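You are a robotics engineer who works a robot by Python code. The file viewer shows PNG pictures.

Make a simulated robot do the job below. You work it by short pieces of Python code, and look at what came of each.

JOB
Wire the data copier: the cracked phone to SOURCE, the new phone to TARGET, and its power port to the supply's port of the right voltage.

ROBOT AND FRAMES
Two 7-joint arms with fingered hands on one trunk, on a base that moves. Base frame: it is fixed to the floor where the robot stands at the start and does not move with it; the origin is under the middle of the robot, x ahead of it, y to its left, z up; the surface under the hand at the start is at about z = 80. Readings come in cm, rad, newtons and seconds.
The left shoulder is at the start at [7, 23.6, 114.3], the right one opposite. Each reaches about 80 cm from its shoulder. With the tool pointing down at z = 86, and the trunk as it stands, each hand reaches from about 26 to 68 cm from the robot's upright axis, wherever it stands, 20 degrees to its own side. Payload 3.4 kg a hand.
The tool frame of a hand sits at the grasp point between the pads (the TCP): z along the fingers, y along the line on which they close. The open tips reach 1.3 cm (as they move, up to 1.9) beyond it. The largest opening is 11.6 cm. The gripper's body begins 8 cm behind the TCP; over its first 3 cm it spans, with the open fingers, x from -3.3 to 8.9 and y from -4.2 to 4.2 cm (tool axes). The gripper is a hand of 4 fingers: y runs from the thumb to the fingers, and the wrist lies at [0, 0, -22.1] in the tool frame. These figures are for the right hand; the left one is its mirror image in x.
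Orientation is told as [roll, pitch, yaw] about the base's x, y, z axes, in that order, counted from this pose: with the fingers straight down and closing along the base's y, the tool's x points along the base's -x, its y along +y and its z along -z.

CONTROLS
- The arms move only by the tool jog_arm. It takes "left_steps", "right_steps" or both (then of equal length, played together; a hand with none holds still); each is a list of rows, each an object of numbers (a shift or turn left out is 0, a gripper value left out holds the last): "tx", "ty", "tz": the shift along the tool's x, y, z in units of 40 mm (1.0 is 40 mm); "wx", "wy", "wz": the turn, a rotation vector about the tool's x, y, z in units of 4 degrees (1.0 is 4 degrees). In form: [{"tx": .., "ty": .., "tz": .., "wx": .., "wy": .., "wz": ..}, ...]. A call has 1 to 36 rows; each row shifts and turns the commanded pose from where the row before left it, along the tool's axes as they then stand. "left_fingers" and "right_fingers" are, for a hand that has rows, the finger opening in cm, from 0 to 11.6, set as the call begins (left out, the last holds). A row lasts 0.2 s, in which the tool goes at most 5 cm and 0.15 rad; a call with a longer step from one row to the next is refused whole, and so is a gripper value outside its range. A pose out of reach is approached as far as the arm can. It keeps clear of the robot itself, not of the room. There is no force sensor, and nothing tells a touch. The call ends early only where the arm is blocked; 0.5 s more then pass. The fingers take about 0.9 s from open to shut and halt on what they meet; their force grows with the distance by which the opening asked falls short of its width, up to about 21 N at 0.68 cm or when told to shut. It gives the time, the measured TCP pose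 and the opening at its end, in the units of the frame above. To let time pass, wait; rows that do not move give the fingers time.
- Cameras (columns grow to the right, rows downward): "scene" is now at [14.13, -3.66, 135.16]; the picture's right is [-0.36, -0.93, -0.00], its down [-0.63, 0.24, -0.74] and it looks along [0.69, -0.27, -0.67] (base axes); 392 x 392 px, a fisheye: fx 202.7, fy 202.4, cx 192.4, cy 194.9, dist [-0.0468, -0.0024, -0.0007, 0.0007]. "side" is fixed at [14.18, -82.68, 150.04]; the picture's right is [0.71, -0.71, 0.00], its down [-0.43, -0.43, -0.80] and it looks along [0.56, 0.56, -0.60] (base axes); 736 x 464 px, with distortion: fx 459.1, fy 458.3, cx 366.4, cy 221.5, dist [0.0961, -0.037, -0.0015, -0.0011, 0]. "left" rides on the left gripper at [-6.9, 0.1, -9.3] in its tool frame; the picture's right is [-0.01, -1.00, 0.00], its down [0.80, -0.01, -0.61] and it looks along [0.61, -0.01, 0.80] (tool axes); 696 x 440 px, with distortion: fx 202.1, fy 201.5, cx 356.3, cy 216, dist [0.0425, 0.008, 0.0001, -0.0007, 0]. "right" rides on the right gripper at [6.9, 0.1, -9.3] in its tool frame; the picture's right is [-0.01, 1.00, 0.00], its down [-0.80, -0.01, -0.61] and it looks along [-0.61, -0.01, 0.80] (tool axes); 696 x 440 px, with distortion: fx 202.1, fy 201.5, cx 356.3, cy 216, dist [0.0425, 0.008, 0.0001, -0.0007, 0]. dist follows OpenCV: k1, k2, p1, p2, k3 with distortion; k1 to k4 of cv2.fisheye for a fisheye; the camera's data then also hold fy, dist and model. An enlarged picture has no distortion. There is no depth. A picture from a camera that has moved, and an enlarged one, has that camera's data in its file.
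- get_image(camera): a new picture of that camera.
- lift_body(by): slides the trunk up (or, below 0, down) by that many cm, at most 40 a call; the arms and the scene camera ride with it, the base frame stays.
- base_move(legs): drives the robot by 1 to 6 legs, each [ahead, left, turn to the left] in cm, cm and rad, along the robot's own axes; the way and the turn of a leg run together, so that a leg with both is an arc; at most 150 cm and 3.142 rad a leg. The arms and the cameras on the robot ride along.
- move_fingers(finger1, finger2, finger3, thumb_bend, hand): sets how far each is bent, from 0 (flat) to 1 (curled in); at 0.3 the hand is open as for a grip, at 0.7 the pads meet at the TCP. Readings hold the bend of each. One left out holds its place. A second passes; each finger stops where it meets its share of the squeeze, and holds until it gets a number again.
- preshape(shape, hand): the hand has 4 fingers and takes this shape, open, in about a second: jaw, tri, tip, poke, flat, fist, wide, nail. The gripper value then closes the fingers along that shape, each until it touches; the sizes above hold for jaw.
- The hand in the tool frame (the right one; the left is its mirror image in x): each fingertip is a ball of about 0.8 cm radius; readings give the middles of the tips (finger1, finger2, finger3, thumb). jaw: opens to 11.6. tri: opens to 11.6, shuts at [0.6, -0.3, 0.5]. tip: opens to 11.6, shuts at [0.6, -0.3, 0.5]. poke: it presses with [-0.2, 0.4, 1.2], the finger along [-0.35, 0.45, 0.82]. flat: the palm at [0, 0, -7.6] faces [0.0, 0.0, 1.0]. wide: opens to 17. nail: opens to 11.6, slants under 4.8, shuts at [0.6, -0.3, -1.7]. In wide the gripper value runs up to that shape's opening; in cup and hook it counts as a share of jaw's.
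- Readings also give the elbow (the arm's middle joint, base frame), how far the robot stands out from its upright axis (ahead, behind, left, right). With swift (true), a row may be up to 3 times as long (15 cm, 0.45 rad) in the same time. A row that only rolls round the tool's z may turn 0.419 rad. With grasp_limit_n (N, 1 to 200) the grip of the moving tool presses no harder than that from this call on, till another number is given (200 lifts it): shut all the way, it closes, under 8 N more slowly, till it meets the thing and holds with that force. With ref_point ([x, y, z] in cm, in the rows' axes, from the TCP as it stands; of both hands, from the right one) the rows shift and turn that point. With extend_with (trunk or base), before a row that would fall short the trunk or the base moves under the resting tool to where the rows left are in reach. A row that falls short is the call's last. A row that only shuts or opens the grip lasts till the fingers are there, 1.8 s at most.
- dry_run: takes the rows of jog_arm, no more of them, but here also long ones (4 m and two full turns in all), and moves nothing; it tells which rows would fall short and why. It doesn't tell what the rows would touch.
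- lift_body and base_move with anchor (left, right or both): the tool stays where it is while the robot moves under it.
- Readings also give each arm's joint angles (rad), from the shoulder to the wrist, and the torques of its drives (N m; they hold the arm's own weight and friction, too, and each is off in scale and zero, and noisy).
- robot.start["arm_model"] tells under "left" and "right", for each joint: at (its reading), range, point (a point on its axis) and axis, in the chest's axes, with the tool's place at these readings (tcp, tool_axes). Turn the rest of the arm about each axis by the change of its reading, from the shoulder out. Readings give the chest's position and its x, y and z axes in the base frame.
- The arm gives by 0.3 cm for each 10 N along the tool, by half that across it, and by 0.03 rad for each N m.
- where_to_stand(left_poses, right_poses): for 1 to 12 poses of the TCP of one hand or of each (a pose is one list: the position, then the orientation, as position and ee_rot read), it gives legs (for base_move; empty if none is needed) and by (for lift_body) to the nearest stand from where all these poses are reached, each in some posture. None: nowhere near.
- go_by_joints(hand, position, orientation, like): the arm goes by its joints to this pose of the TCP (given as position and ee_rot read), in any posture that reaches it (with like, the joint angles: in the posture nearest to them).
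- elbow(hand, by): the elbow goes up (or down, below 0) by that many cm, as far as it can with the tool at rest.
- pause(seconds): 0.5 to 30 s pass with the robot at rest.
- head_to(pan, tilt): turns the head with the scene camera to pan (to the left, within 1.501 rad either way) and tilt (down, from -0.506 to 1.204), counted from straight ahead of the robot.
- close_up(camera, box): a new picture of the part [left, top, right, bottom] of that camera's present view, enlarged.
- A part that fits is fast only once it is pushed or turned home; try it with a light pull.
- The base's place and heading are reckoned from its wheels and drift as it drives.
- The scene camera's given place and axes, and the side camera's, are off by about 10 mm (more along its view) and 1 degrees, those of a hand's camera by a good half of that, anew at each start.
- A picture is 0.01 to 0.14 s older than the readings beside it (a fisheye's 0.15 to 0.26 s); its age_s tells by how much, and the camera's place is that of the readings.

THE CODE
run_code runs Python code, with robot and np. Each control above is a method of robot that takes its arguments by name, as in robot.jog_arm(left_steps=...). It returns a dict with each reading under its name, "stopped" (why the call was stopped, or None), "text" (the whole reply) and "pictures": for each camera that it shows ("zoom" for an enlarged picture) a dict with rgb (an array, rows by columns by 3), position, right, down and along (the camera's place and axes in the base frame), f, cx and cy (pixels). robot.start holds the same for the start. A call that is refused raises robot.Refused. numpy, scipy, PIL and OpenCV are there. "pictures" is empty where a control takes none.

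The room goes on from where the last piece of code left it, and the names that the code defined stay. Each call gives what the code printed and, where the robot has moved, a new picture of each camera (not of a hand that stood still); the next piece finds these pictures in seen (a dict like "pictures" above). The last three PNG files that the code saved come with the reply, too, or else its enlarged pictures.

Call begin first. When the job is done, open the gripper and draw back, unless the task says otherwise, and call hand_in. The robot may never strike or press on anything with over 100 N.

Request:
begin()

```text
The code runs in /workdir/runs/start0.
clock: 0.0
left_position: [40.55, -7.06, 115.84]
left_ee_rot: [0.002, 0.004, -0.001]
left_gripper_width: 11.59
left_shape: jaw
left_bend: [0.3, 0.3, 0.3, 0.3]
left_fingertips: [[-1.91, 6.62, 0.51], [1.94, 6.61, 0.47], [1.89, -6.58, 0.47], [-1.82, -6.63, 0.51]]
left_joint angles: [1.939, -0.054, -1.225, 1.194, -1.323, 1.99, -0.204]
left_joint torques: [11.67, 2.26, 4.48, -1.14, -0.04, -0.01, 0.08]
left_elbow: [31.86, 19.2, 124.58]
right_position: [35.53, -40.25, 107.56]
right_ee_rot: [0.002, -0.002, 0.001]
right_gripper_width: 11.57
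right_shape: jaw
right_bend: [0.3, 0.3, 0.3, 0.3]
right_fingertips: [[1.84, 6.57, 0.51], [-1.79, 6.55, 0.47], [-1.93, -6.63, 0.47], [1.98, -6.53, 0.5]]
right_joint angles: [0.309, 1.95, -0.009, 1.993, -1.11, 1.695, 1.96]
right_joint torques: [3.88, 6.13, 7.33, -2.89, 0.07, -0.06, -0.08]
right_elbow: [6.73, -48.92, 124.93]
trunk travel left (down, up): [-65.0, 29.0]
robot x, y, heading: [-0.23, 0.04, 0.001]
stands out: [50.1, 26.3, 29.2, 56.5]
chest position: [0.22, -0.21, 114.37]
chest axes: [[1.0, 0.0, -0.0022], [0.0, 1.0, 0.0018], [0.0022, -0.0018, 1.0]]
head pan, tilt: [-0.37, 0.735]
at 0 s; pictures: scene, right, left, side
```

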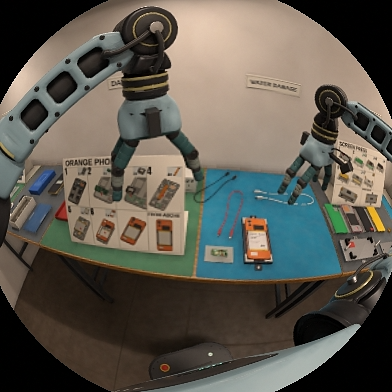

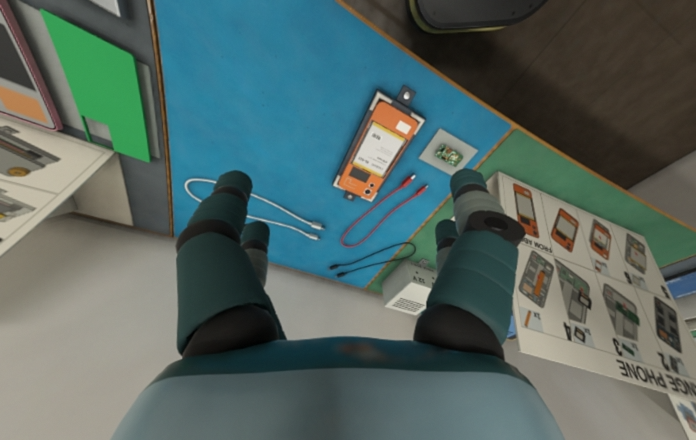

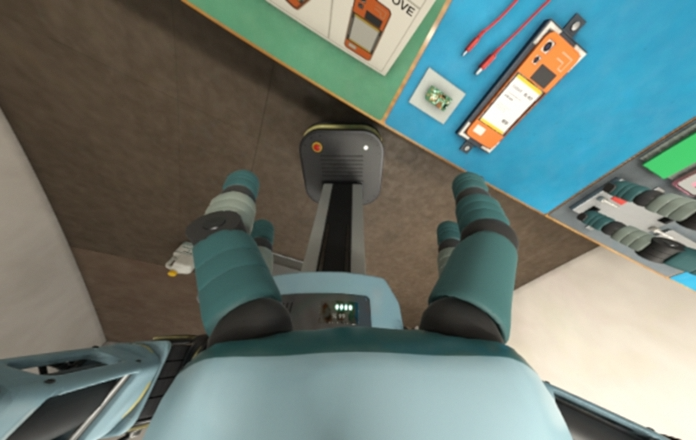

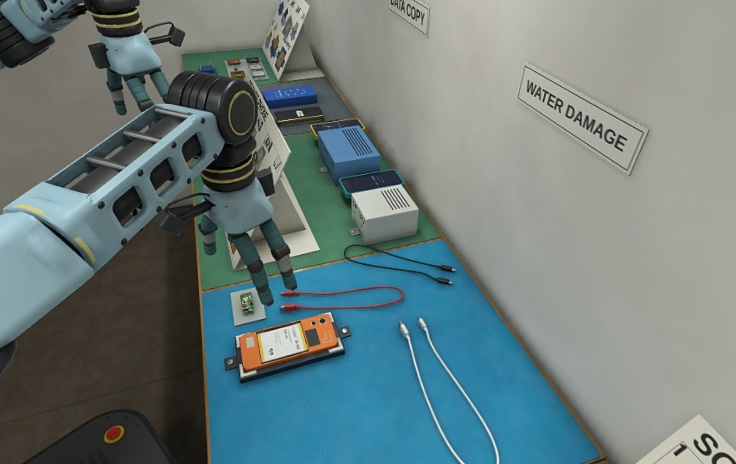

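```python
from PIL import Image
import json
print(robot.start.keys())
print(robot.start['arm_model'])
for k,v in robot.start['pictures'].items():
    print(k,{a:(b if a!='rgb' else b.shape) for a,b in v.items()})
r=robot.close_up(camera='side',box=[240,60,480,290])
Image.fromarray(r['pictures']['zoom']['rgb']).save('a.png')
print({a:(b if a!='rgb' else b.shape) for a,b in r['pictures']['zoom'].items()})
r=robot.close_up(camera='side',box=[220,220,520,464])
Image.fromarray(r['pictures']['zoom']['rgb']).save('b.png')
r=robot.close_up(camera='scene',box=[0,100,392,330])
Image.fromarray(r['pictures']['zoom']['rgb']).save('c.png')
print(r['text'])
```

```text
dict_keys(['stopped', 'text', 'clock', 'left_position', 'left_ee_rot', 'left_gripper_width', 'left_shape', 'left_bend', 'left_fingertips', 'left_joint angles', 'left_joint torques', 'left_elbow', 'right_position', 'right_ee_rot', 'right_gripper_width', 'right_shape', 'right_bend', 'right_fingertips', 'right_joint angles', 'right_joint torques', 'right_elbow', 'trunk travel left (down, up)', 'robot x, y, heading', 'stands out', 'chest position', 'chest axes', 'head pan, tilt', 'pictures', 'arm_model'])
{'left': {'at': [1.93854, -0.05428, -1.22592, 1.19415, -1.32348, 1.99037, -0.2049], 'range': [[-1.15192, 2.96706], [-0.40143, 2.56563], [-2.56563, 2.56563], [0.03491, 2.51327], [-2.86234, 2.86234], [-2.00713, 2.00713], [-3.00197, 3.00197]], 'point': [[6.75, 17.12, -0.01], [6.75, 23.81, -0.02], [14.39, 23.37, 2.94], [31.73, 19.66, 10.71], [36.18, 11.83, 15.35], [39.99, -6.6, 23.81], [40.01, -6.62, 18.31]], 'axis': [[0.0, -1.0, 0.0018], [-0.3615, 0.0017, 0.9324], [-0.931, 0.0536, -0.3611], [0.3231, -0.3392, -0.8835], [-0.1845, 0.8931, -0.4104], [0.9791, 0.2036, 0.0028], [-0.0034, 0.0026, 1.0]], 'slides': [False, False, False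, False, False, False, False], 'tcp': [40.06, -6.66, 1.67], 'tool_axes': [[-1.0, -0.0001, -0.0034], [-0.0001, 1.0, -0.0026], [0.0034, -0.0026, -1.0]]}, 'right': {'at': [0.30823, 1.95023, -0.00942, 1.99317, -1.10933, 1.69437, 1.96053], 'range': [[-1.15192, 2.96706], [-0.40143, 2.56563], [-2.56563, 2.56563], [0.03491, 2.51327], [-2.86234, 2.86234], [-2.00713, 2.00713], [-3.00197, 3.00197]], 'point': [[6.75, -16.71, 0.05], [6.75, -23.4, 0.07], [5.82, -31.02, 2.97], [6.39, -48.8, 10.61], [16.13, -47.56, 13.11], [35.06, -39.76, 15.7], [35.08, -39.78, 10.2]], 'axis': [[0.0, -1.0, 0.0018], [-0.9522, -0.0005, -0.3054], [-0.1131, -0.9282, 0.3544], [-0.2748, 0.372, 0.8866], [0.9173, 0.3778, 0.1258], [-0.3804, 0.9248, -0.0037], [0.0037, -0.0025, -1.0]], 'slides': [False, False, False, False, False, False, False], 'tcp': [35.14, -39.82, -6.44], 'tool_axes': [[-1.0, -0.0006, -0.0037], [-0.0006, 1.0, -0.0025], [0.0037, -0.0025, -1.0]]}}
scene {'position': array([ 14.13,  -3.66, 135.16]), 'right': array([-3.613e-01, -9.324e-01, -9.000e-04]), 'down': array([-0.6262,  0.2434, -0.7407]), 'along': array([ 0.6909, -0.2671, -0.6718]), 'f': 202.7, 'cx': 192.4, 'cy': 194.9, 'fy': 202.4, 'dist': array([-0.0468, -0.0024, -0.0007,  0.0007]), 'model': 'fisheye', 'age_s': 0.211, 'rgb': (392, 392, 3)}
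right {'position': array([ 28.68, -40.07, 116.82]), 'right': array([0.0086, 1.    , 0.0016]), 'down': array([ 0.7953, -0.0078,  0.6062]), 'along': array([ 0.6062, -0.004 , -0.7953]), 'f': 202.1, 'cx': 356.3, 'cy': 216.0, 'fy': 201.5, 'dist': array([ 0.0425,  0.008 ,  0.0001, -0.0007,  0.    ]), 'model': 'radial', 'age_s': 0.049, 'rgb': (440, 696, 3)}
left {'position': array([ 47.41,  -7.05, 124.96]), 'right': array([ 0.0103, -1.    , -0.0018]), 'down': array([-0.7951, -0.0093,  0.6064]), 'along': array([-0.6064, -0.0048, -0.7952]), 'f': 202.1, 'cx': 356.3, 'cy': 216.0, 'fy': 201.5, 'dist': array([ 0.0425,  0.008 ,  0.0001, -0.0007,  0.    ]), 'model': 'radial', 'age_s': 0.037, 'rgb': (440, 696, 3)}
side {'position': array([ 14.18, -82.68, 150.04]), 'right': array([ 0.7084, -0.7058,  0.    ]), 'down': array([-0.4266, -0.4281, -0.7967]), 'along': array([ 0.5623,  0.5644, -0.6044]), 'f': 459.1, 'cx': 366.4, 'cy': 221.5, 'fy': 458.3, 'dist': array([ 0.0961, -0.037 , -0.0015, -0.0011,  0.    ]), 'model': 'radial', 'age_s': 0.032, 'rgb': (464, 736, 3)}
{'position': array([ 14.18, -82.68, 150.04]), 'right': array([ 0.7084, -0.7058,  0.    ]), 'down': array([-0.4266, -0.4281, -0.7967]), 'along': array([ 0.5623,  0.5644, -0.6044]), 'f': 926.7, 'cx': 380.4, 'cy': 322.4, 'age_s': 0.032, 'rgb': (461, 736, 3)}
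0.45 times; it has an f, cx and cy of its own
at 0 s; pictures: a.png, b.png, c.png
```

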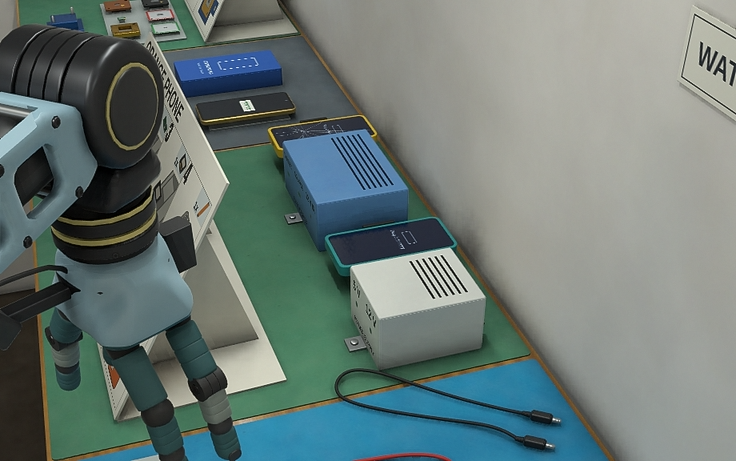

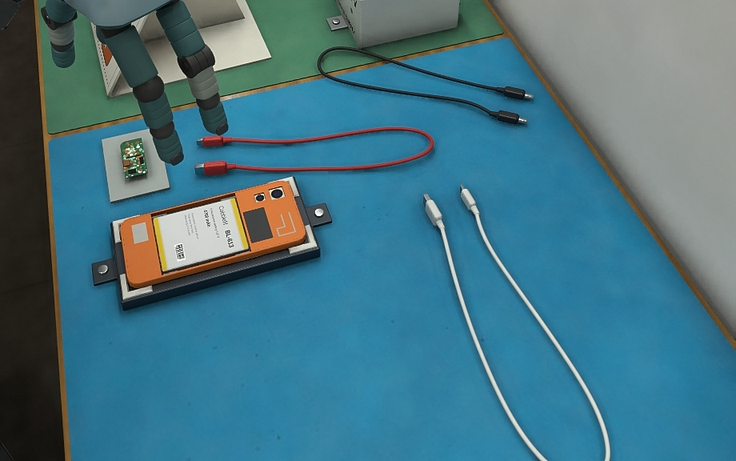

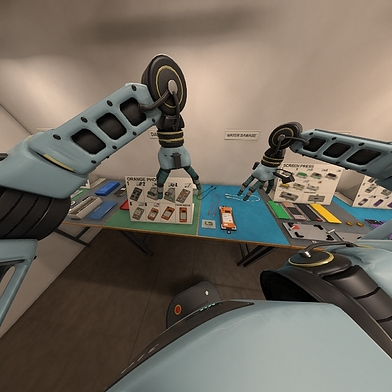

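```python
import cv2
from scipy.spatial.transform import Rotation as Rot
np.set_printoptions(precision=2,suppress=True,linewidth=150)
def ray(p,u,v):
    K=np.array([[p['f'],0,p['cx']],[0,p.get('fy',p['f']),p['cy']],[0,0,1.]])
    pt=np.array([[[u,v]]],float)
    if 'dist' in p and p.get('model')=='fisheye':
        x,y=cv2.fisheye.undistortPoints(pt,K,np.array(p['dist'],float))[0,0]
    elif 'dist' in p:
        x,y=cv2.undistortPointsIter(pt,K,np.array(p['dist'],float),None,None,(cv2.TERM_CRITERIA_COUNT|cv2.TERM_CRITERIA_EPS,100,1e-9))[0,0]
    else:
        x,y=(u-p['cx'])/p['f'],(v-p['cy'])/p['f']
    d=x*np.array(p['right'])+y*np.array(p['down'])+np.array(p['along'])
    return np.array(p['position'],float),d/np.linalg.norm(d)
def onz(p,u,v,z=80):
    o,d=ray(p,u,v); return o+d*(z-o[2])/d[2]
def proj(p,X):
    X=np.atleast_2d(np.array(X,float))-np.array(p['position'])
    c=np.stack([X@p['right'],X@p['down'],X@p['along']],1)
    K=np.array([[p['f'],0,p['cx']],[0,p.get('fy',p['f']),p['cy']],[0,0,1.]])
    if 'dist' in p and p.get('model')=='fisheye':
        o=cv2.fisheye.projectPoints(c[:,None,:],np.zeros(3),np.zeros(3),K,np.array(p['dist'],float))[0]
    else:
        o=cv2.projectPoints(c[:,None,:],np.zeros(3),np.zeros(3),K,np.array(p.get('dist',np.zeros(5)),float))[0]
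    return o[:,0,:]
def tri(*rays):
    A=np.zeros((3,3));b=np.zeros(3)
    for o,d in rays:
        M=np.eye(3)-np.outer(d,d);A+=M;b+=M@o
    X=np.linalg.solve(A,b)
    return X,[float(np.linalg.norm(np.cross(X-o,d))) for o,d in rays]
S=robot.start['pictures']
s=S['side']
for n,uv in dict(front1=(209,463),front2=(202,292),back2=(441,238),back1=(607,460),posterFR=(233,270),posterBR=(319,249),supBR=(417,235),supFR=(364,245),blackp1=(448,268),blackp2=(445,282),red1=(290,293),red2=(290,308),white1=(404,330),white2=(424,325)).items():
    print(n,onz(s,*uv))
c=S['scene']
for n,uv in dict(f1=(42,247),f2=(195,277),f3=(326,276),pFL=(72,242),pFR=(186,254),red1=(219,234),red2=(231,234)).items():
    print(n,onz(c,*uv))
print(tri(ray(s,202,292),ray(c,195,277),ray(S['right'],514,127),ray(S['left'],386,123)))
print(tri(ray(s,233,270),ray(c,186,254),ray(S['right'],500,172),ray(S['left'],385,75)))
```

```text
front1 [ 21.67 -42.57  80.  ]
front2 [ 38.06 -10.41  80.  ]
back2 [ 87.4 -34.6  80. ]
back1 [ 63.41 -83.24  80.  ]
posterFR [46.1  -9.12 80.  ]
posterBR [ 63.98 -17.01  80.  ]
supBR [ 84.21 -29.8   80.  ]
supFR [ 72.44 -23.4   80.  ]
blackp1 [ 80.09 -42.19  80.  ]
blackp2 [ 76.1 -44.4  80. ]
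red1 [ 50.61 -23.55  80.  ]
red2 [ 48.09 -26.87  80.  ]
white1 [ 60.12 -46.79  80.  ]
white2 [ 63.79 -48.71  80.  ]
f1 [63.79 40.67 80.  ]
f2 [ 37.17 -13.35  80.  ]
f3 [ 16.39 -52.92  80.  ]
pFL [62.76 25.4  80.  ]
pFR [ 45.77 -13.71  80.  ]
red1 [ 49.12 -26.86  80.  ]
red2 [ 47.5  -30.69  80.  ]
(array([ 37.46, -13.19,  81.1 ]), [1.146166921984214, 0.6936939646448914, 1.2444013764121313, 0.17122433309924998])
(array([ 45.08, -12.73,  82.05]), [1.0366284592782744, 0.7632580546063821, 1.1271186092687464, 0.8159216904084352])
at 0 s; pictures: none, as the robot has not moved
```

```python
r=robot.lift_body(by=20)
print(r['text'])
ims=[]
for pan,tilt in [(0.9,0.8),(-1.2,0.8),(0.0,0.75)]:
    r=robot.head_to(pan=pan,tilt=tilt)
    ims.append(r['pictures']['scene']['rgb'] if 'scene' in r['pictures'] else robot.get_image(camera='scene')['pictures']['scene']['rgb'])
Image.fromarray(np.hstack(ims)).save('a.png')
```

```text
clock: 3.1
left_position: [40.62, -7.11, 135.6]
left_ee_rot: [0.002, 0.004, -0.001]
left_gripper_width: 11.59
left_shape: jaw
left_bend: [0.3, 0.3, 0.3, 0.3]
left_fingertips: [[-1.91, 6.62, 0.51], [1.94, 6.61, 0.47], [1.89, -6.58, 0.47], [-1.82, -6.63, 0.51]]
left_joint angles: [1.943, -0.056, -1.227, 1.187, -1.321, 1.993, -0.208]
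left_joint torques: [12.27, 2.54, 4.71, -0.95, 0.01, 0.03, 0.11]
left_elbow: [32.04, 19.26, 144.7]
right_position: [35.61, -40.24, 127.5]
right_ee_rot: [0.002, 0.0, 0.001]
right_gripper_width: 11.57
right_shape: jaw
right_bend: [0.3, 0.3, 0.3, 0.3]
right_fingertips: [[1.84, 6.57, 0.51], [-1.79, 6.55, 0.47], [-1.93, -6.63, 0.47], [1.98, -6.53, 0.5]]
right_joint angles: [0.307, 1.953, -0.007, 1.99, -1.105, 1.698, 1.958]
right_joint torques: [3.53, 6.7, 7.69, -2.66, 0.1, -0.15, -0.04]
right_elbow: [6.45, -49.1, 144.7]
trunk travel left (down, up): [-85.0, 9.0]
robot x, y, heading: [-0.23, 0.04, 0.001]
stands out: [50.2, 26.3, 29.1, 56.5]
chest position: [0.3, -0.25, 134.18]
chest axes: [[1.0, 0.0, -0.0023], [0.0, 1.0, 0.0019], [0.0023, -0.0019, 1.0]]
head pan, tilt: [-0.37, 0.735]
at 9 s; pictures: scene, right, left, side, a.png
```

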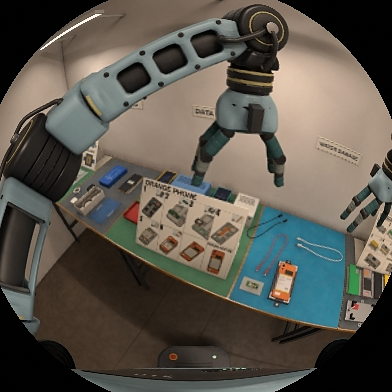

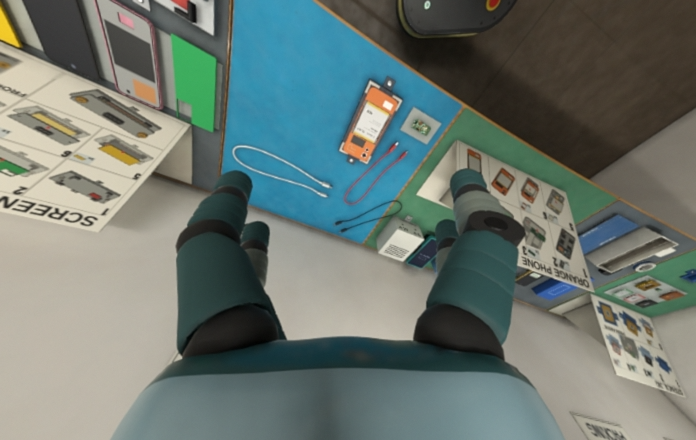

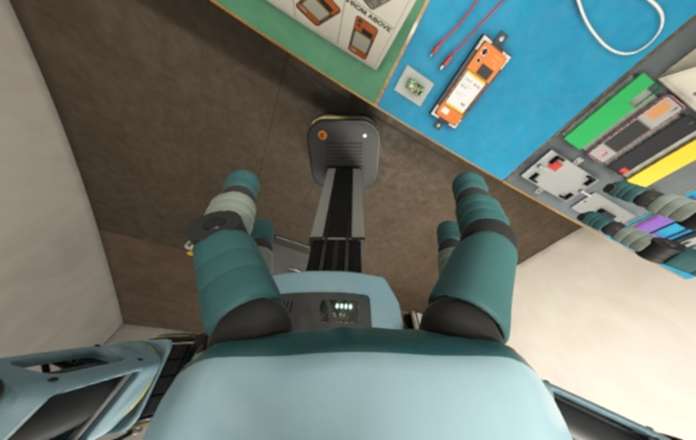

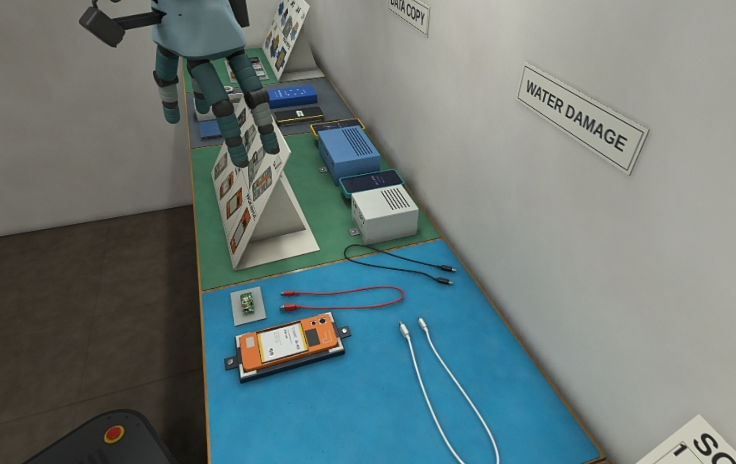

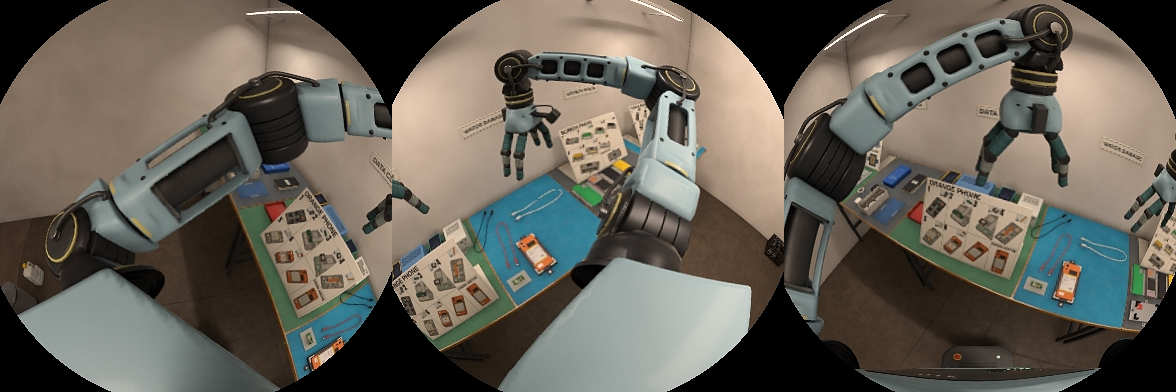

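```python
def zoom(cam,box,name=None):
    r=robot.close_up(camera=cam,box=list(box)); p=r['pictures']['zoom']
    if name: Image.fromarray(p['rgb']).save(name)
    return p
z1=zoom('side',[190,80,430,280],'a.png')
z2=zoom('side',[300,110,430,250],'b.png')
z3=zoom('right',[330,130,620,330],'c.png')
```

```text
at 9 s; pictures: a.png, b.png, c.png
```

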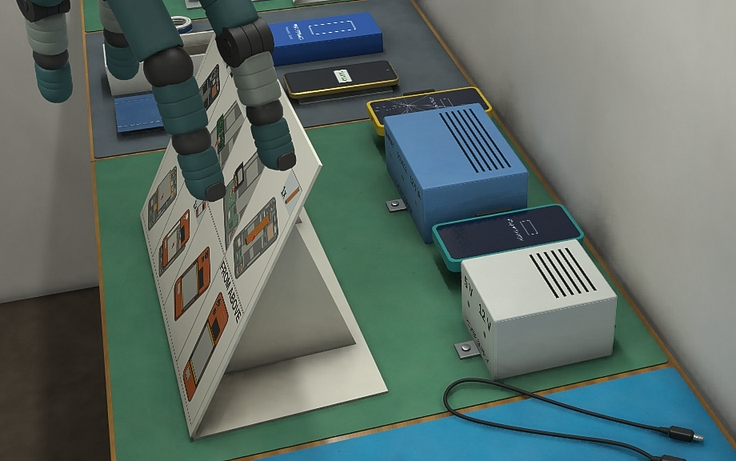

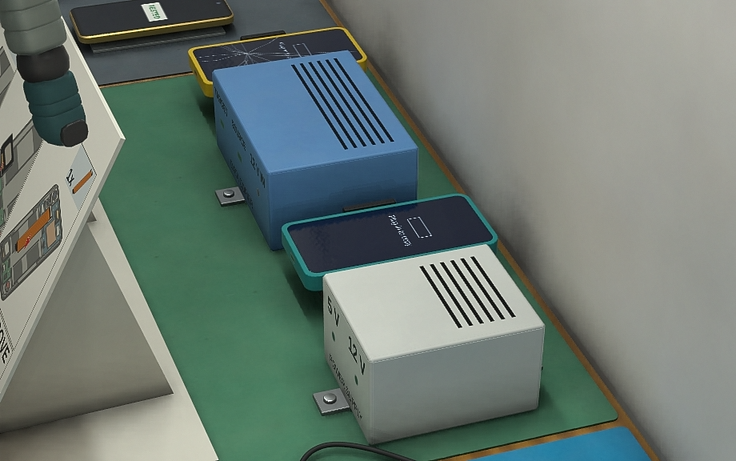

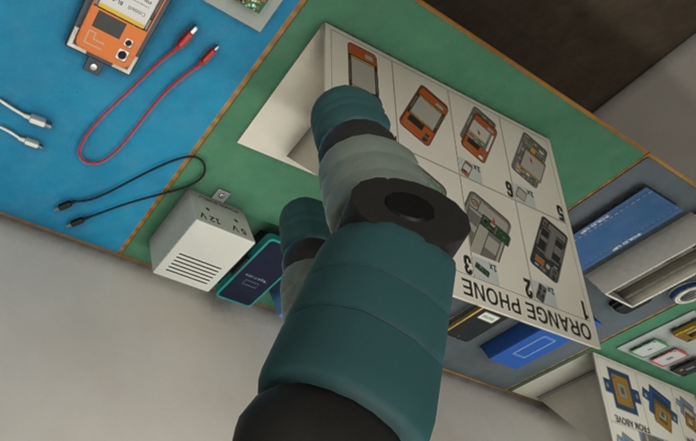

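```python
def tri3(pts):
    return tri(*[ray(p,u,v) for p,u,v in pts])
c=seen['scene'] if 'scene' in seen else None
print(seen.keys())
R0=seen['right'];S0=seen['side'];L0=seen['left'];C0=seen['scene']
th=np.radians(-27.0); O=np.array([37.5,-13.0,0])
def Rz(a): return np.array([[np.cos(a),-np.sin(a),0],[np.sin(a),np.cos(a),0],[0,0,1.]])
def toB(X): return (np.array(X)-O)@Rz(th)
def toW(B): return Rz(th)@np.array(B,float)+O
for n,pts in dict(
 topR=[(z1,322,165),(C0,258,199)],
 topL=[(z3,600,349),(C0,143,178),(z1,213,33)],
 botR=[(z1,192,439),(z3,325,23),(C0,225,295)],
 botL=[(z1,141,216),(z3,551,139),(C0,136,247)],
 baseBR=[(z1,387,391),(z3,237,144)],
 supTFR=[(z2,371,361),(z3,150,239)],
 supTBR=[(z2,545,322),(z3,153,273)],
 supscrew=[(z2,330,398),(z3,221,195)],
 red1=[(S0,282,293),(z3,218,47)],
 red2=[(S0,280,308),(z3,196,27)],
 blk1=[(S0,455,269),(z3,68,225)],
 blk2=[(S0,452,283),(z3,55,209)],
 ).items():
    X,e=tri3(pts); print(n,X,toB(X),np.round(e,2))
```

```text
dict_keys(['scene', 'right', 'left', 'side'])
topR [ 57.57 -20.96 110.86] [ 21.5    2.02 110.86] [1.45 1.45]
topL [ 74.12  18.28 106.23] [ 18.43  44.5  106.23] [2.09 1.55 2.91]
botR [ 42.99 -13.15  81.88] [ 4.95  2.36 81.88] [2.15 2.71 4.53]
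botL [61.02 23.76 82.41] [ 4.26 43.43 82.41] [1.41 1.65 1.45]
baseBR [ 59.39 -23.33  86.49] [24.19  0.73 86.49] [0.12 0.12]
supTFR [ 61.45 -35.79 100.9 ] [ 31.69  -9.44 100.9 ] [0.92 0.92]
supTBR [ 78.3  -33.79  92.43] [45.8   0.   92.43] [0.57 0.57]
supscrew [ 68.08 -24.27  86.83] [32.37  3.84 86.83] [0.32 0.32]
red1 [ 46.69 -27.44  85.89] [14.74 -8.69 85.89] [0.2 0.2]
red2 [ 44.33 -30.16  85.76] [ 13.88 -12.19  85.76] [0.31 0.31]
blk1 [ 75.34 -46.48  85.07] [ 48.91 -12.65  85.07] [0.55 0.55]
blk2 [ 72.14 -48.25  84.77] [ 46.87 -15.69  84.77] [0.38 0.38]
at 9 s; pictures: none, as the robot has not moved
```

```python
Ls=S['left']
for uv in [(342,125),(302,150),(382,150),(306,195),(380,195),(342,185),(322,270),(362,270)]:
    print(uv,onz(Ls,*uv,z=25),onz(Ls,*uv,z=5))
for uv in [(278,342),(305,325),(330,330),(75,240),(67,222)]:
    print(uv,toB(onz(C0,*uv,z=0)))
for uv in [(83,283),(110,304),(283,309),(277,285),(275,317)]:
    print(uv,toB(onz(S['scene'],*uv,z=0)))
z=zoom('scene',[40,180,380,392],'a.png')
```

```text
(342, 125) [23.86 -0.55 25.  ] [19.15  0.75  5.  ]
(302, 150) [12.05 19.62 25.  ] [ 4.98 24.96  5.  ]
(382, 150) [ 12.58 -19.97  25.  ] [  5.62 -22.56   5.  ]
(306, 195) [-13.93  21.4   25.  ] [-26.21  27.1    5.  ]
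(380, 195) [-13.41 -21.14  25.  ] [-25.58 -23.96   5.  ]
(342, 185) [-7.17  0.52 25.  ] [-18.09   2.04   5.  ]
(322, 270) [-82.09  18.46  25.  ] [-108.     23.57    5.  ]
(362, 270) [-81.79 -12.65  25.  ] [-107.65  -13.77    5.  ]
(278, 342) [  5.4  -55.11   0.  ]
(305, 325) [ 25.07 -74.57   0.  ]
(330, 330) [  24.59 -103.24    0.  ]
(75, 240) [  5.79 153.31   0.  ]
(67, 222) [ 16.52 183.03   0.  ]
(83, 283) [13.77 86.74  0.  ]
(110, 304) [ 3.48 59.04  0.  ]
(283, 309) [ 10.62 -62.55   0.  ]
(277, 285) [ 30.71 -59.33   0.  ]
(275, 317) [  4.9  -55.95   0.  ]
at 9 s; pictures: a.png
```

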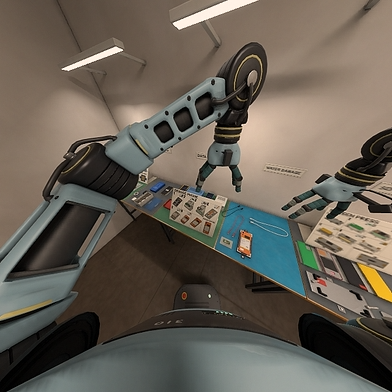

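```python
RD=np.diag([-1.,1,-1])
def e2R(e): return Rot.from_euler('xyz',e).as_matrix()@RD
def R2e(R): return Rot.from_matrix(R@RD).as_euler('xyz')
ST={'r':r}
def upd(r):
    if 'right_position' in r: ST['r']=r
    return r
def state():
    return upd(robot.pause(seconds=0.5))
def pose(h):
    r=ST['r']; return np.array(r[h+'_position'],float),e2R(r[h+'_ee_rot'])
def mkrows(p0,R0,p1,R1,step=3.0,astep=0.12,nmin=1):
    rv=Rot.from_matrix(R0.T@R1).as_rotvec()
    n=int(max(nmin,np.ceil(np.linalg.norm(p1-p0)/step),np.ceil(np.linalg.norm(rv)/astep)))
    rows=[];R=R0.copy();dR=Rot.from_rotvec(rv/n).as_matrix()
    for i in range(n):
        t=R.T@((p1-p0)/n)/4.0; w=np.degrees(rv/n)/4.0
        rows.append(dict(tx=float(t[0]),ty=float(t[1]),tz=float(t[2]),wx=float(w[0]),wy=float(w[1]),wz=float(w[2])))
        R=R@dR
    return rows
def jog(h,rows,fingers=None,**kw):
    r=None
    for i in range(0,len(rows),36):
        a={h+'_steps':rows[i:i+36]}
        if fingers is not None: a[h+'_fingers']=fingers
        r=upd(robot.jog_arm(**a,**kw))
        if r['stopped']:
            print('STOPPED',r['stopped']);break
    return r
def goto(h,p1,R1=None,step=3.0,astep=0.12,fingers=None,dry=False,quiet=False,**kw):
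    p0,R0_=pose(h); p1=np.array(p1,float)
    if R1 is None: R1=R0_
    rows=mkrows(p0,R0_,p1,R1,step,astep)
    if dry:
        rows=mkrows(p0,R0_,p1,R1,max(step,np.linalg.norm(p1-p0)/30),max(astep,0.12))
        print(robot.dry_run(**{h+'_steps':rows})['text']);return
    r=jog(h,rows,fingers,**kw)
    p,R=pose(h)
    if not quiet: print(h,'at B',toB(p),'err',p-p1,'ang err %.2f deg'%np.degrees(np.linalg.norm(Rot.from_matrix(R1.T@R).as_rotvec())),'w',r[h+'_gripper_width'])
    return r
state()
r=goto('left',[36,30,135],e2R([0,0,0]))
print(r['text'])
tgt=toW([-24,10,0]); print(tgt)
```

```text
left at B [-21.24  37.58 134.92] err [-0.36  0.13 -0.08] ang err 0.63 deg w 11.59
clock: 13.4
left_position: [35.64, 30.13, 134.92]
left_ee_rot: [-0.006, -0.009, -0.002]
left_gripper_width: 11.59
left_shape: jaw
left_bend: [0.3, 0.3, 0.3, 0.3]
left_fingertips: [[-1.91, 6.62, 0.51], [1.94, 6.61, 0.47], [1.89, -6.58, 0.47], [-1.82, -6.63, 0.51]]
left_joint angles: [2.361, 1.227, -1.698, 1.963, -1.061, 2.016, -0.735]
left_joint torques: [7.48, -4.54, 4.47, -2.16, 0.03, 0.04, 0.09]
left_elbow: [15.64, 48.14, 142.54]
right_position: [35.71, -40.17, 127.58]
right_ee_rot: [0.002, 0.0, 0.001]
right_gripper_width: 11.57
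right_shape: jaw
right_bend: [0.3, 0.3, 0.3, 0.3]
right_fingertips: [[1.84, 6.57, 0.51], [-1.79, 6.55, 0.47], [-1.93, -6.63, 0.47], [1.98, -6.53, 0.5]]
right_joint angles: [0.307, 1.948, -0.012, 1.991, -1.112, 1.693, 1.958]
right_joint torques: [3.35, 6.38, 7.64, -3.05, 0.05, -0.08, -0.08]
right_elbow: [6.78, -48.67, 144.59]
left joints allow a turn about the tool's z of: [2.269, -3.84]
trunk travel left (down, up): [-85.0, 9.0]
robot x, y, heading: [-0.23, 0.04, 0.001]
stands out: [45.1, 26.3, 55.0, 56.3]
chest position: [0.31, -0.02, 134.44]
chest axes: [[1.0, 0.0, -0.0015], [0.0, 1.0, 0.0001], [0.0015, -0.0001, 1.0]]
head pan, tilt: [-0.002, 0.75]
[20.66  6.81  0.  ]
at 13 s; pictures: scene, left, side
```

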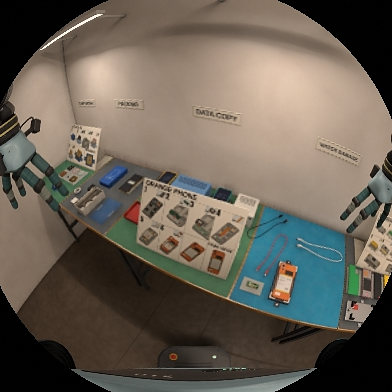

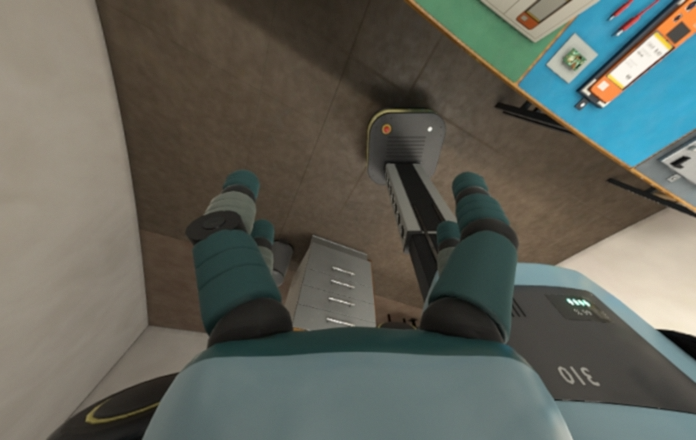

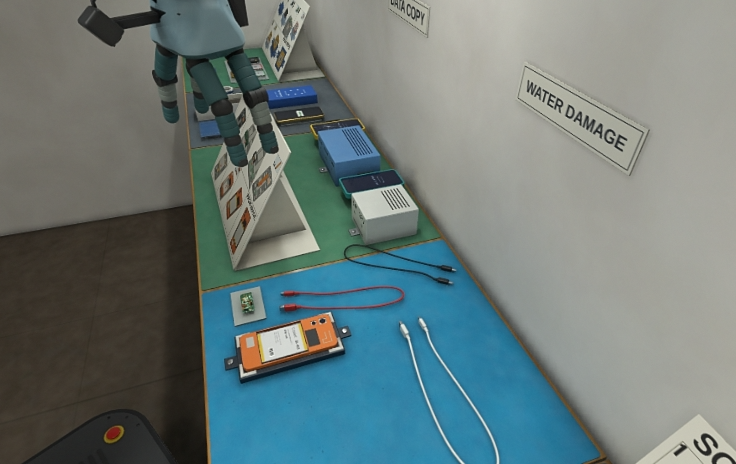

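```python
d=Rz(th).T@(tgt-np.array([-0.23,0.04,0]))
print(d)
r=upd(robot.base_move(legs=[[0,0,float(th)],[float(d[0]),float(d[1]),0]]))
print(r['text'])
```

```text
[15.54 15.51  0.  ]
clock: 17.3
left_position: [66.56, 16.61, 135.14]
left_ee_rot: [-0.004, -0.006, -0.48]
left_gripper_width: 11.59
left_shape: jaw
left_bend: [0.3, 0.3, 0.3, 0.3]
left_fingertips: [[-1.91, 6.62, 0.51], [1.94, 6.61, 0.47], [1.89, -6.58, 0.47], [-1.82, -6.63, 0.51]]
left_joint angles: [2.361, 1.227, -1.696, 1.963, -1.059, 2.018, -0.733]
left_joint torques: [6.55, -5.34, 4.01, -2.62, -0.11, -0.11, 0.05]
left_elbow: [57.26, 42.21, 142.5]
right_position: [34.16, -45.61, 127.71]
right_ee_rot: [0.002, 0.001, -0.478]
right_gripper_width: 11.57
right_shape: jaw
right_bend: [0.3, 0.3, 0.3, 0.3]
right_fingertips: [[1.84, 6.57, 0.51], [-1.79, 6.55, 0.47], [-1.93, -6.63, 0.47], [1.98, -6.53, 0.5]]
right_joint angles: [0.309, 1.948, -0.014, 1.991, -1.112, 1.693, 1.958]
right_joint torques: [3.65, 6.29, 7.52, -3.21, 0.05, -0.14, -0.09]
right_elbow: [4.48, -40.38, 144.53]
trunk travel left (down, up): [-85.1, 8.9]
robot x, y, heading: [21.06, 6.41, -0.482]
stands out: [45.0, 26.3, 54.9, 56.4]
chest position: [21.25, 6.2, 134.46]
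chest axes: [[0.8878, -0.4603, -0.0008], [0.4603, 0.8878, 0.0008], [0.0004, -0.0011, 1.0]]
head pan, tilt: [-0.002, 0.75]
at 17 s; pictures: scene, right, left, side
```

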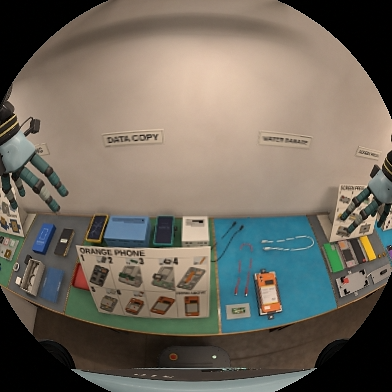

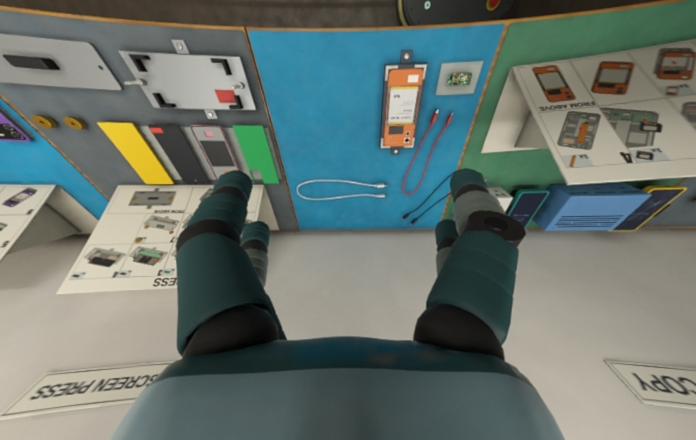

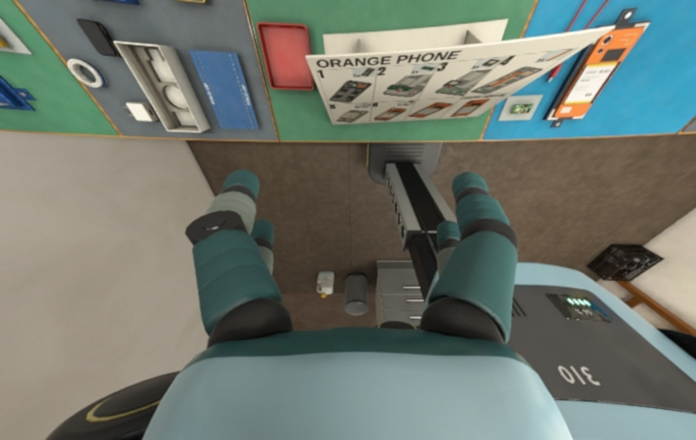

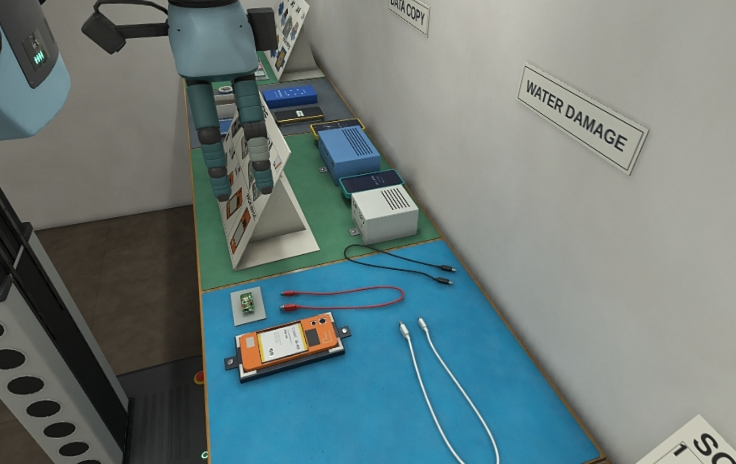

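```python
def RB(yaw=0,pitch=0,roll=0):
    return Rz(th)@Rot.from_euler('xyz',np.radians([roll,pitch,yaw])).as_matrix()@RD
def gB(h,B,yaw=0,pitch=0,roll=0,**kw):
    return goto(h,toW(B),RB(yaw,pitch,roll),**kw)
PIC={}
def snap(name,cam='right',box=None,save=None,rot=False):
    if box is None: p=robot.get_image(camera=cam)['pictures'][cam]
    else: p=zoom(cam,box)
    p=dict(p); p['cam']=cam
    if cam in('left','right'): p['tp'],p['tR']=pose(cam)
    PIC[name]=p
    if save: Image.fromarray(p['rgb'][::-1,::-1] if rot else p['rgb']).save(save)
    return p
gB('right',[30,10,120],dry=True)
r=gB('right',[30,10,120])
print(r['text'])
snap('s1')
```

```text
right hand would fall short: row 12, 13, 14, 15, 16 (row 12: joint 1, 2 at its end (1 is at the shoulder); short by 2.5 cm and 0.0 rad; another posture of the arm reaches the last pose; with extend_with the robot looks for a place from which the rows are in reach)
right fingertips at the last pose, as now bent (base frame): [[70.1, -10.9, 119.4], [73.5, -12.7, 119.4], [67.5, -24.4, 119.4], [64.1, -22.7, 119.4]]
right at B [ 24.35  -2.35 122.32] err [-10.64  -8.44   2.32] ang err 0.12 deg w 11.57
clock: 20.2
left_position: [66.65, 16.84, 134.95]
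left_ee_rot: [-0.006, -0.006, -0.48]
left_gripper_width: 11.59
left_shape: jaw
left_bend: [0.3, 0.3, 0.3, 0.3]
left_fingertips: [[-1.91, 6.62, 0.51], [1.94, 6.61, 0.47], [1.89, -6.58, 0.47], [-1.82, -6.63, 0.51]]
left_joint angles: [2.361, 1.232, -1.696, 1.97, -1.059, 2.018, -0.731]
left_joint torques: [6.55, -5.41, 3.95, -2.59, -0.11, -0.13, 0.04]
left_elbow: [57.31, 42.23, 142.51]
right_position: [58.13, -26.15, 122.32]
right_ee_rot: [0.0, -0.001, -0.473]
right_gripper_width: 11.57
right_shape: jaw
right_bend: [0.3, 0.3, 0.3, 0.3]
right_fingertips: [[1.84, 6.57, 0.51], [-1.79, 6.55, 0.47], [-1.93, -6.63, 0.47], [1.98, -6.53, 0.5]]
right_joint angles: [-1.152, 2.557, 1.347, 1.653, -1.227, 1.559, 2.59]
right_joint torques: [9.59, -0.4, 8.01, -2.62, 0.08, -0.13, -0.09]
right_elbow: [30.58, -39.46, 144.12]
right hand out of reach, approached as far as the arm can: row 12 (row 12: joint 1, 2 at its end (1 is at the shoulder); short by 2.6 cm and 0.0 rad)
right joints allow a turn about the tool's z of: [0.349, -5.585]
trunk travel left (down, up): [-85.1, 8.9]
robot x, y, heading: [21.05, 6.41, -0.482]
stands out: [52.7, 26.3, 55.2, 43.2]
chest position: [21.45, 6.36, 134.57]
chest axes: [[0.8877, -0.4604, -0.0018], [0.4604, 0.8877, -0.0006], [0.0018, -0.0003, 1.0]]
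head pan, tilt: [-0.002, 0.75]
at 20 s; pictures: scene, right, side
```

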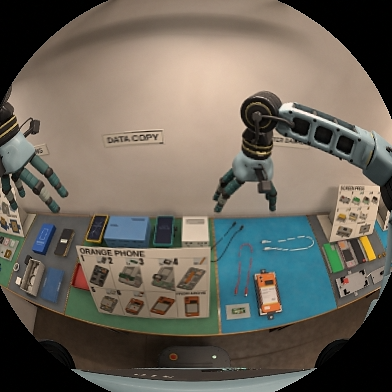

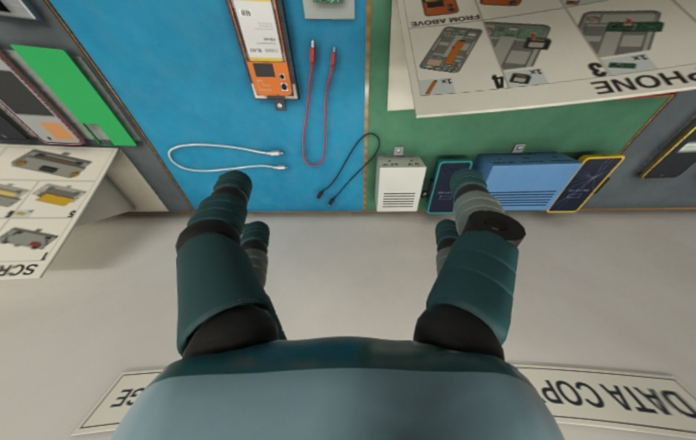

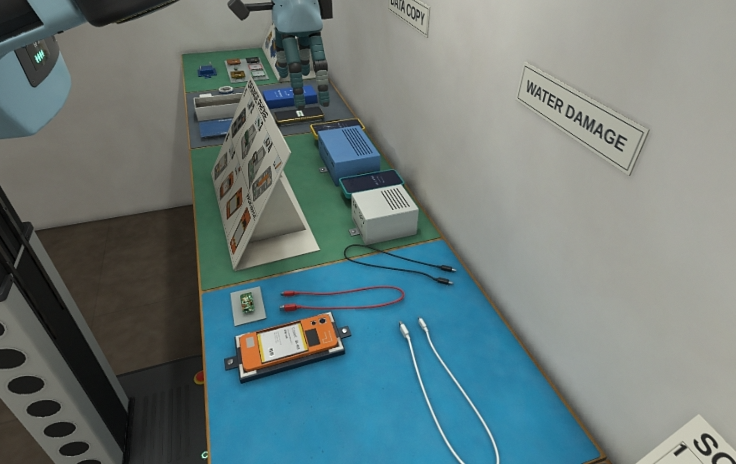

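```python
from scipy.optimize import least_squares
AM=robot.start['arm_model']
def chest():
    r=ST['r']; return np.array(r['chest position'],float),np.array(r['chest axes'],float).T
def fk(h,q,ch=None,pts=False):
    m=AM[h]; R=np.eye(3);t=np.zeros(3);P=[]
    for i in range(7):
        a=np.array(m['axis'][i]);a=a/np.linalg.norm(a);p=np.array(m['point'][i])
        P.append(R@p+t)
        Ri=Rot.from_rotvec(a*(q[i]-m['at'][i])).as_matrix()
        t=R@(p-Ri@p)+t;R=R@Ri
    tp=R@np.array(m['tcp'])+t;tR=R@np.array(m['tool_axes']).T
    cp,cR=ch if ch is not None else chest()
    if pts: return cR@tp+cp,cR@tR,np.array([cR@p+cp for p in P])
    return cR@tp+cp,cR@tR
for h in ['left','right']:
    p,R,P=fk(h,ST['r'][h+'_joint angles'],pts=True); print(p,pose(h)[0],R2e(R)); print(toB(P))
def ik(h,p,R,q0,ch=None,w=0.02,qref=None):
    rg=np.array(AM[h]['range']); qref=np.array(q0 if qref is None else qref)
    def f(q):
        a,b=fk(h,q,ch)
        return np.r_[(a-p),30*Rot.from_matrix(R.T@b).as_rotvec(),w*(q-qref)]
    s=least_squares(f,np.clip(q0,rg[:,0]+.03,rg[:,1]-.03),bounds=(rg[:,0]+.02,rg[:,1]-.02))
    return s.x,np.linalg.norm(s.fun[:6])
def iks(h,p,R,ch=None,n=25,seed=0):
    rg=np.array(AM[h]['range']);g=np.random.default_rng(seed);out=[]
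    for i in range(n):
        q,e=ik(h,p,R,g.uniform(rg[:,0],rg[:,1]),ch)
        if e<0.1:
            P=fk(h,q,ch,True)[2]
            out.append((float(np.min(np.minimum(q-rg[:,0],rg[:,1]-q))),q,toB(P[3])))
    out.sort(key=lambda a:-a[0]);return out
for B in ([30,10,120],[33,10,84]):
    print(B)
    for m,q,el in iks('right',toW(B),RB())[:10]: print(round(m,2),q,el)
```

```text
[ 66.51  17.16 135.1 ] [ 66.65  16.84 134.95] [-0.01 -0.01 -0.48]
[[-16.22  27.03 134.54]
 [-16.17  33.72 134.52]
 [-14.19  41.45 136.44]
 [ -7.46  58.54 142.58]
 [ -0.24  54.1  148.13]
 [ 11.99  40.2  157.24]
 [ 12.03  40.16 151.74]]
[ 58.1  -25.76 122.42] [ 58.13 -26.15 122.32] [-0.   -0.   -0.47]
[[-16.46  -6.79 134.62]
 [-16.5  -13.48 134.63]
 [-10.29 -18.06 137.43]
 [  5.9  -26.39 144.  ]
 [ 13.29 -19.52 144.85]
 [ 24.1   -1.93 144.56]
 [ 24.11  -1.96 139.06]]
[30, 10, 120]
0.11 [ 1.47  0.03 -1.13  1.07  1.26 -1.9  -0.62] [ 10.91 -12.03 133.2 ]
0.06 [ 1.42  0.   -1.03  1.07  1.15 -1.95 -0.64] [ 10.77 -11.35 131.93]
0.02 [ 1.38 -0.02 -0.96  1.07  1.07 -1.99 -0.66] [ 10.63 -10.81 131.12]
0.02 [ 2.25 -0.19 -2.55  1.07 -0.37  1.24  2.21] [  5.7   -6.91 149.44]
0.02 [ 2.25 -0.19 -2.55  1.07 -0.37  1.24  2.21] [  5.7   -6.91 149.44]
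0.02 [ 1.38 -0.02 -0.96  1.07 -2.07  1.99  2.48] [ 10.63 -10.81 131.12]
0.02 [ 1.38 -0.02 -0.96  1.07  1.07 -1.99 -0.66] [ 10.63 -10.81 131.12]
0.02 [ 1.38 -0.02 -0.96  1.07  1.07 -1.99 -0.66] [ 10.63 -10.81 131.12]
[33, 10, 84]
at 20 s; pictures: none, as the robot has not moved
```

```python
s=seen['side']
for uv,z_ in [((130,405),25),((130,405),20),((130,405),30)]:
    print(toB(onz(s,*uv,z=z_)))
print('robot',toB([21.05,6.41,0]))
snap('s1a',box=[360,130,640,230],save='a.png',rot=True)
snap('s1b',box=[240,20,400,220],save='b.png',rot=True)
snap('l1',cam='left',box=[330,100,520,330],save='c.png')
```

```text
[-30.41  21.45  25.  ]
[-32.06  25.22  20.  ]
[-28.76  17.69  30.  ]
robot [-23.47   9.83   0.  ]
at 20 s; pictures: a.png, b.png, c.png
```

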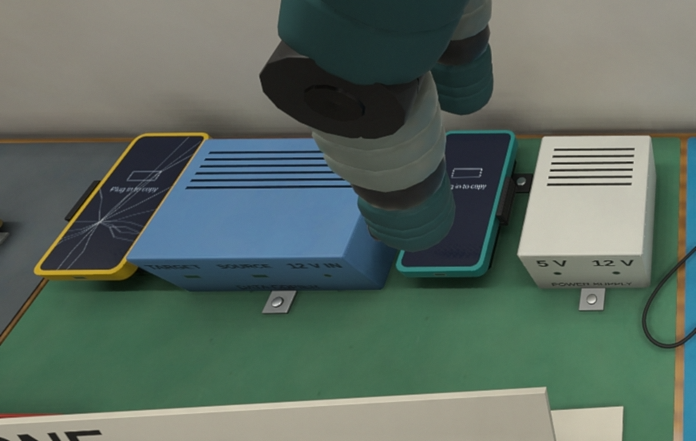

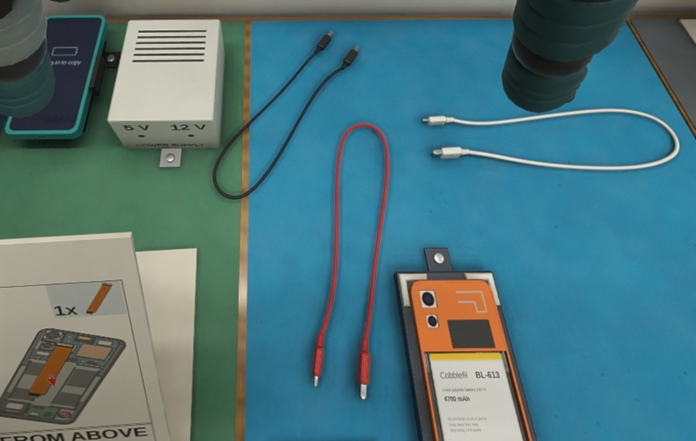

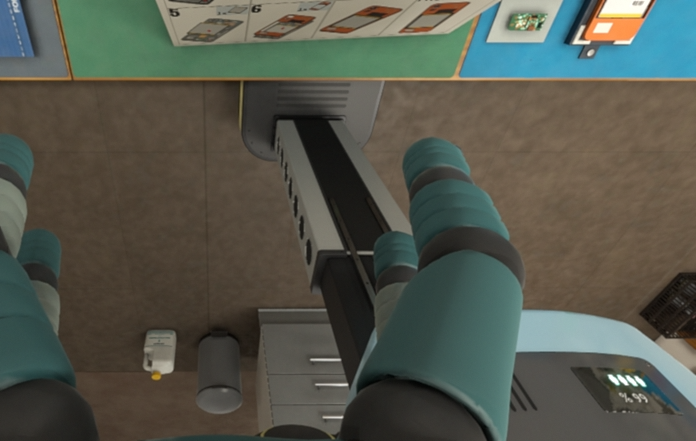

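```python
def chB(x,y,z,hd=0): return toW([x,y,z]),Rz(th+np.radians(hd))
def seg_clear(P,ptop=(20.5,108)):
    # distance in the X-z plane from the poster's top edge to forearm/upper arm
    B=toB(P); out=[]
    for a,b in ((B[3],B[5]),(B[1],B[3])):
        ts=np.linspace(0,1,30)[:,None];Q=a+(b-a)*ts
        dy=np.maximum(0,np.maximum(1-Q[:,1],Q[:,1]-45))
        out.append(np.min(np.sqrt((Q[:,0]-ptop[0])**2+(Q[:,2]-ptop[1])**2+dy**2)))
    return np.round(out,1)
for cx_,cy_,cz_ in [(-10,25,130),(-10,25,120),(-6,25,130)]:
  ch=chB(cx_,cy_,cz_)
  for B in ([32,3,83.5],[32,35,83.5]):
    print((cx_,cy_,cz_),B)
    for m,q,el in iks('right',toW(B),RB(),ch,n=14)[:5]: print('  ',round(m,2),q,el,seg_clear(fk('right',q,ch,True)[2]))
```

```text
(-10, 25, 130) [32, 3, 83.5]
   0.52 [ 0.39  0.69 -0.81  1.68  0.76 -1.49 -0.9 ] [  7.25 -14.22 110.18] [ 5.  20.2]
   0.04 [ 0.12  0.29 -0.29  1.68 -2.82  1.71  1.88] [  2.76  -5.5  104.19] [ 3.2 19.2]
   0.02 [ 1.66  0.56 -2.55  1.68 -1.58  0.64  2.65] [ 20.86 -11.62 129.96] [ 9.6 24.5]
(-10, 25, 130) [32, 35, 83.5]
   0.04 [ 0.53 -0.36 -0.77  0.91  0.14 -1.53 -0.75] [ 11.13  13.13 109.66] [0.1 9.5]
   0.02 [ 0.6  -0.31 -0.91  0.91 -2.84  1.52  2.47] [ 12.52  11.97 110.07] [0.2 8.2]
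   0.02 [ 1.42 -0.38 -2.41  0.91 -1.14  0.87  2.77] [ 20.81  13.55 124.19] [ 8.6 16.2]
(-10, 25, 120) [32, 3, 83.5]
   0.33 [ 0.55  0.82 -0.81  1.91  0.95 -1.68 -0.78] [  9.06 -17.03 104.02] [ 6.7 19.6]
   0.04 [ 0.24  0.42 -0.33  1.91 -2.62  1.97  2.04] [ 5.55 -8.85 96.2 ] [ 6.4 19.4]
   0.02 [ 1.96  0.69 -2.55  1.91 -1.47  0.81  2.6 ] [ 18.13 -14.47 126.42] [ 8.8 21.3]
   0.02 [-1.13  2.51  0.52  1.91 -1.41  0.74  2.59] [ 18.6  -13.28 127.66] [ 9.  21.4]
   0.02 [-1.13  2.51  0.52  1.91 -1.41  0.74  2.59] [ 18.6  -13.28 127.66] [ 9.  21.4]
(-10, 25, 120) [32, 35, 83.5]
   0.32 [ 1.22 -0.08 -1.62  1.22  1.25 -1.43 -0.24] [ 22.13   6.6  110.75] [3.2 3.2]
   0.02 [ 0.53 -0.38 -0.71  1.22  0.1  -1.85 -0.76] [11.23 13.42 99.9 ] [ 5.3 12.3]
   0.02 [ 0.62 -0.29 -0.85  1.22 -2.84  1.83  2.5 ] [ 13.28  11.5  100.45] [ 5.4 10.4]
   0.02 [ 1.83 -0.38 -2.43  1.22 -0.83  0.84  2.76] [ 21.15  13.53 124.37] [ 8.8 16. ]
(-6, 25, 130) [32, 3, 83.5]
   0.56 [ 0.35  0.81 -0.88  1.84  0.78 -1.44 -0.79] [  9.47 -16.69 111.48] [ 6.1 20.3]
   0.06 [-0.01  0.36 -0.3   1.84 -2.8   1.71  1.94] [  3.3   -7.18 104.13] [ 3.5 18.9]
   0.02 [ 1.66  0.64 -2.55  1.84 -1.79  0.67  2.83] [ 23.7  -13.55 129.87] [10.2 24.3]
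(-6, 25, 130) [32, 35, 83.5]
   0.08 [ 0.38 -0.32 -0.81  1.13  0.07 -1.61 -0.71] [ 11.96  12.08 107.24] [1.4 8.6]
   0.02 [ 1.5  -0.38 -2.44  1.13 -1.2   0.79  2.96] [ 25.23  13.5  126.17] [10.2 18.7]
   0.02 [ 0.5  -0.23 -1.    1.13 -2.84  1.59  2.56] [ 14.6   10.07 107.87] [0.9 5.9]
at 20 s; pictures: none, as the robot has not moved
```

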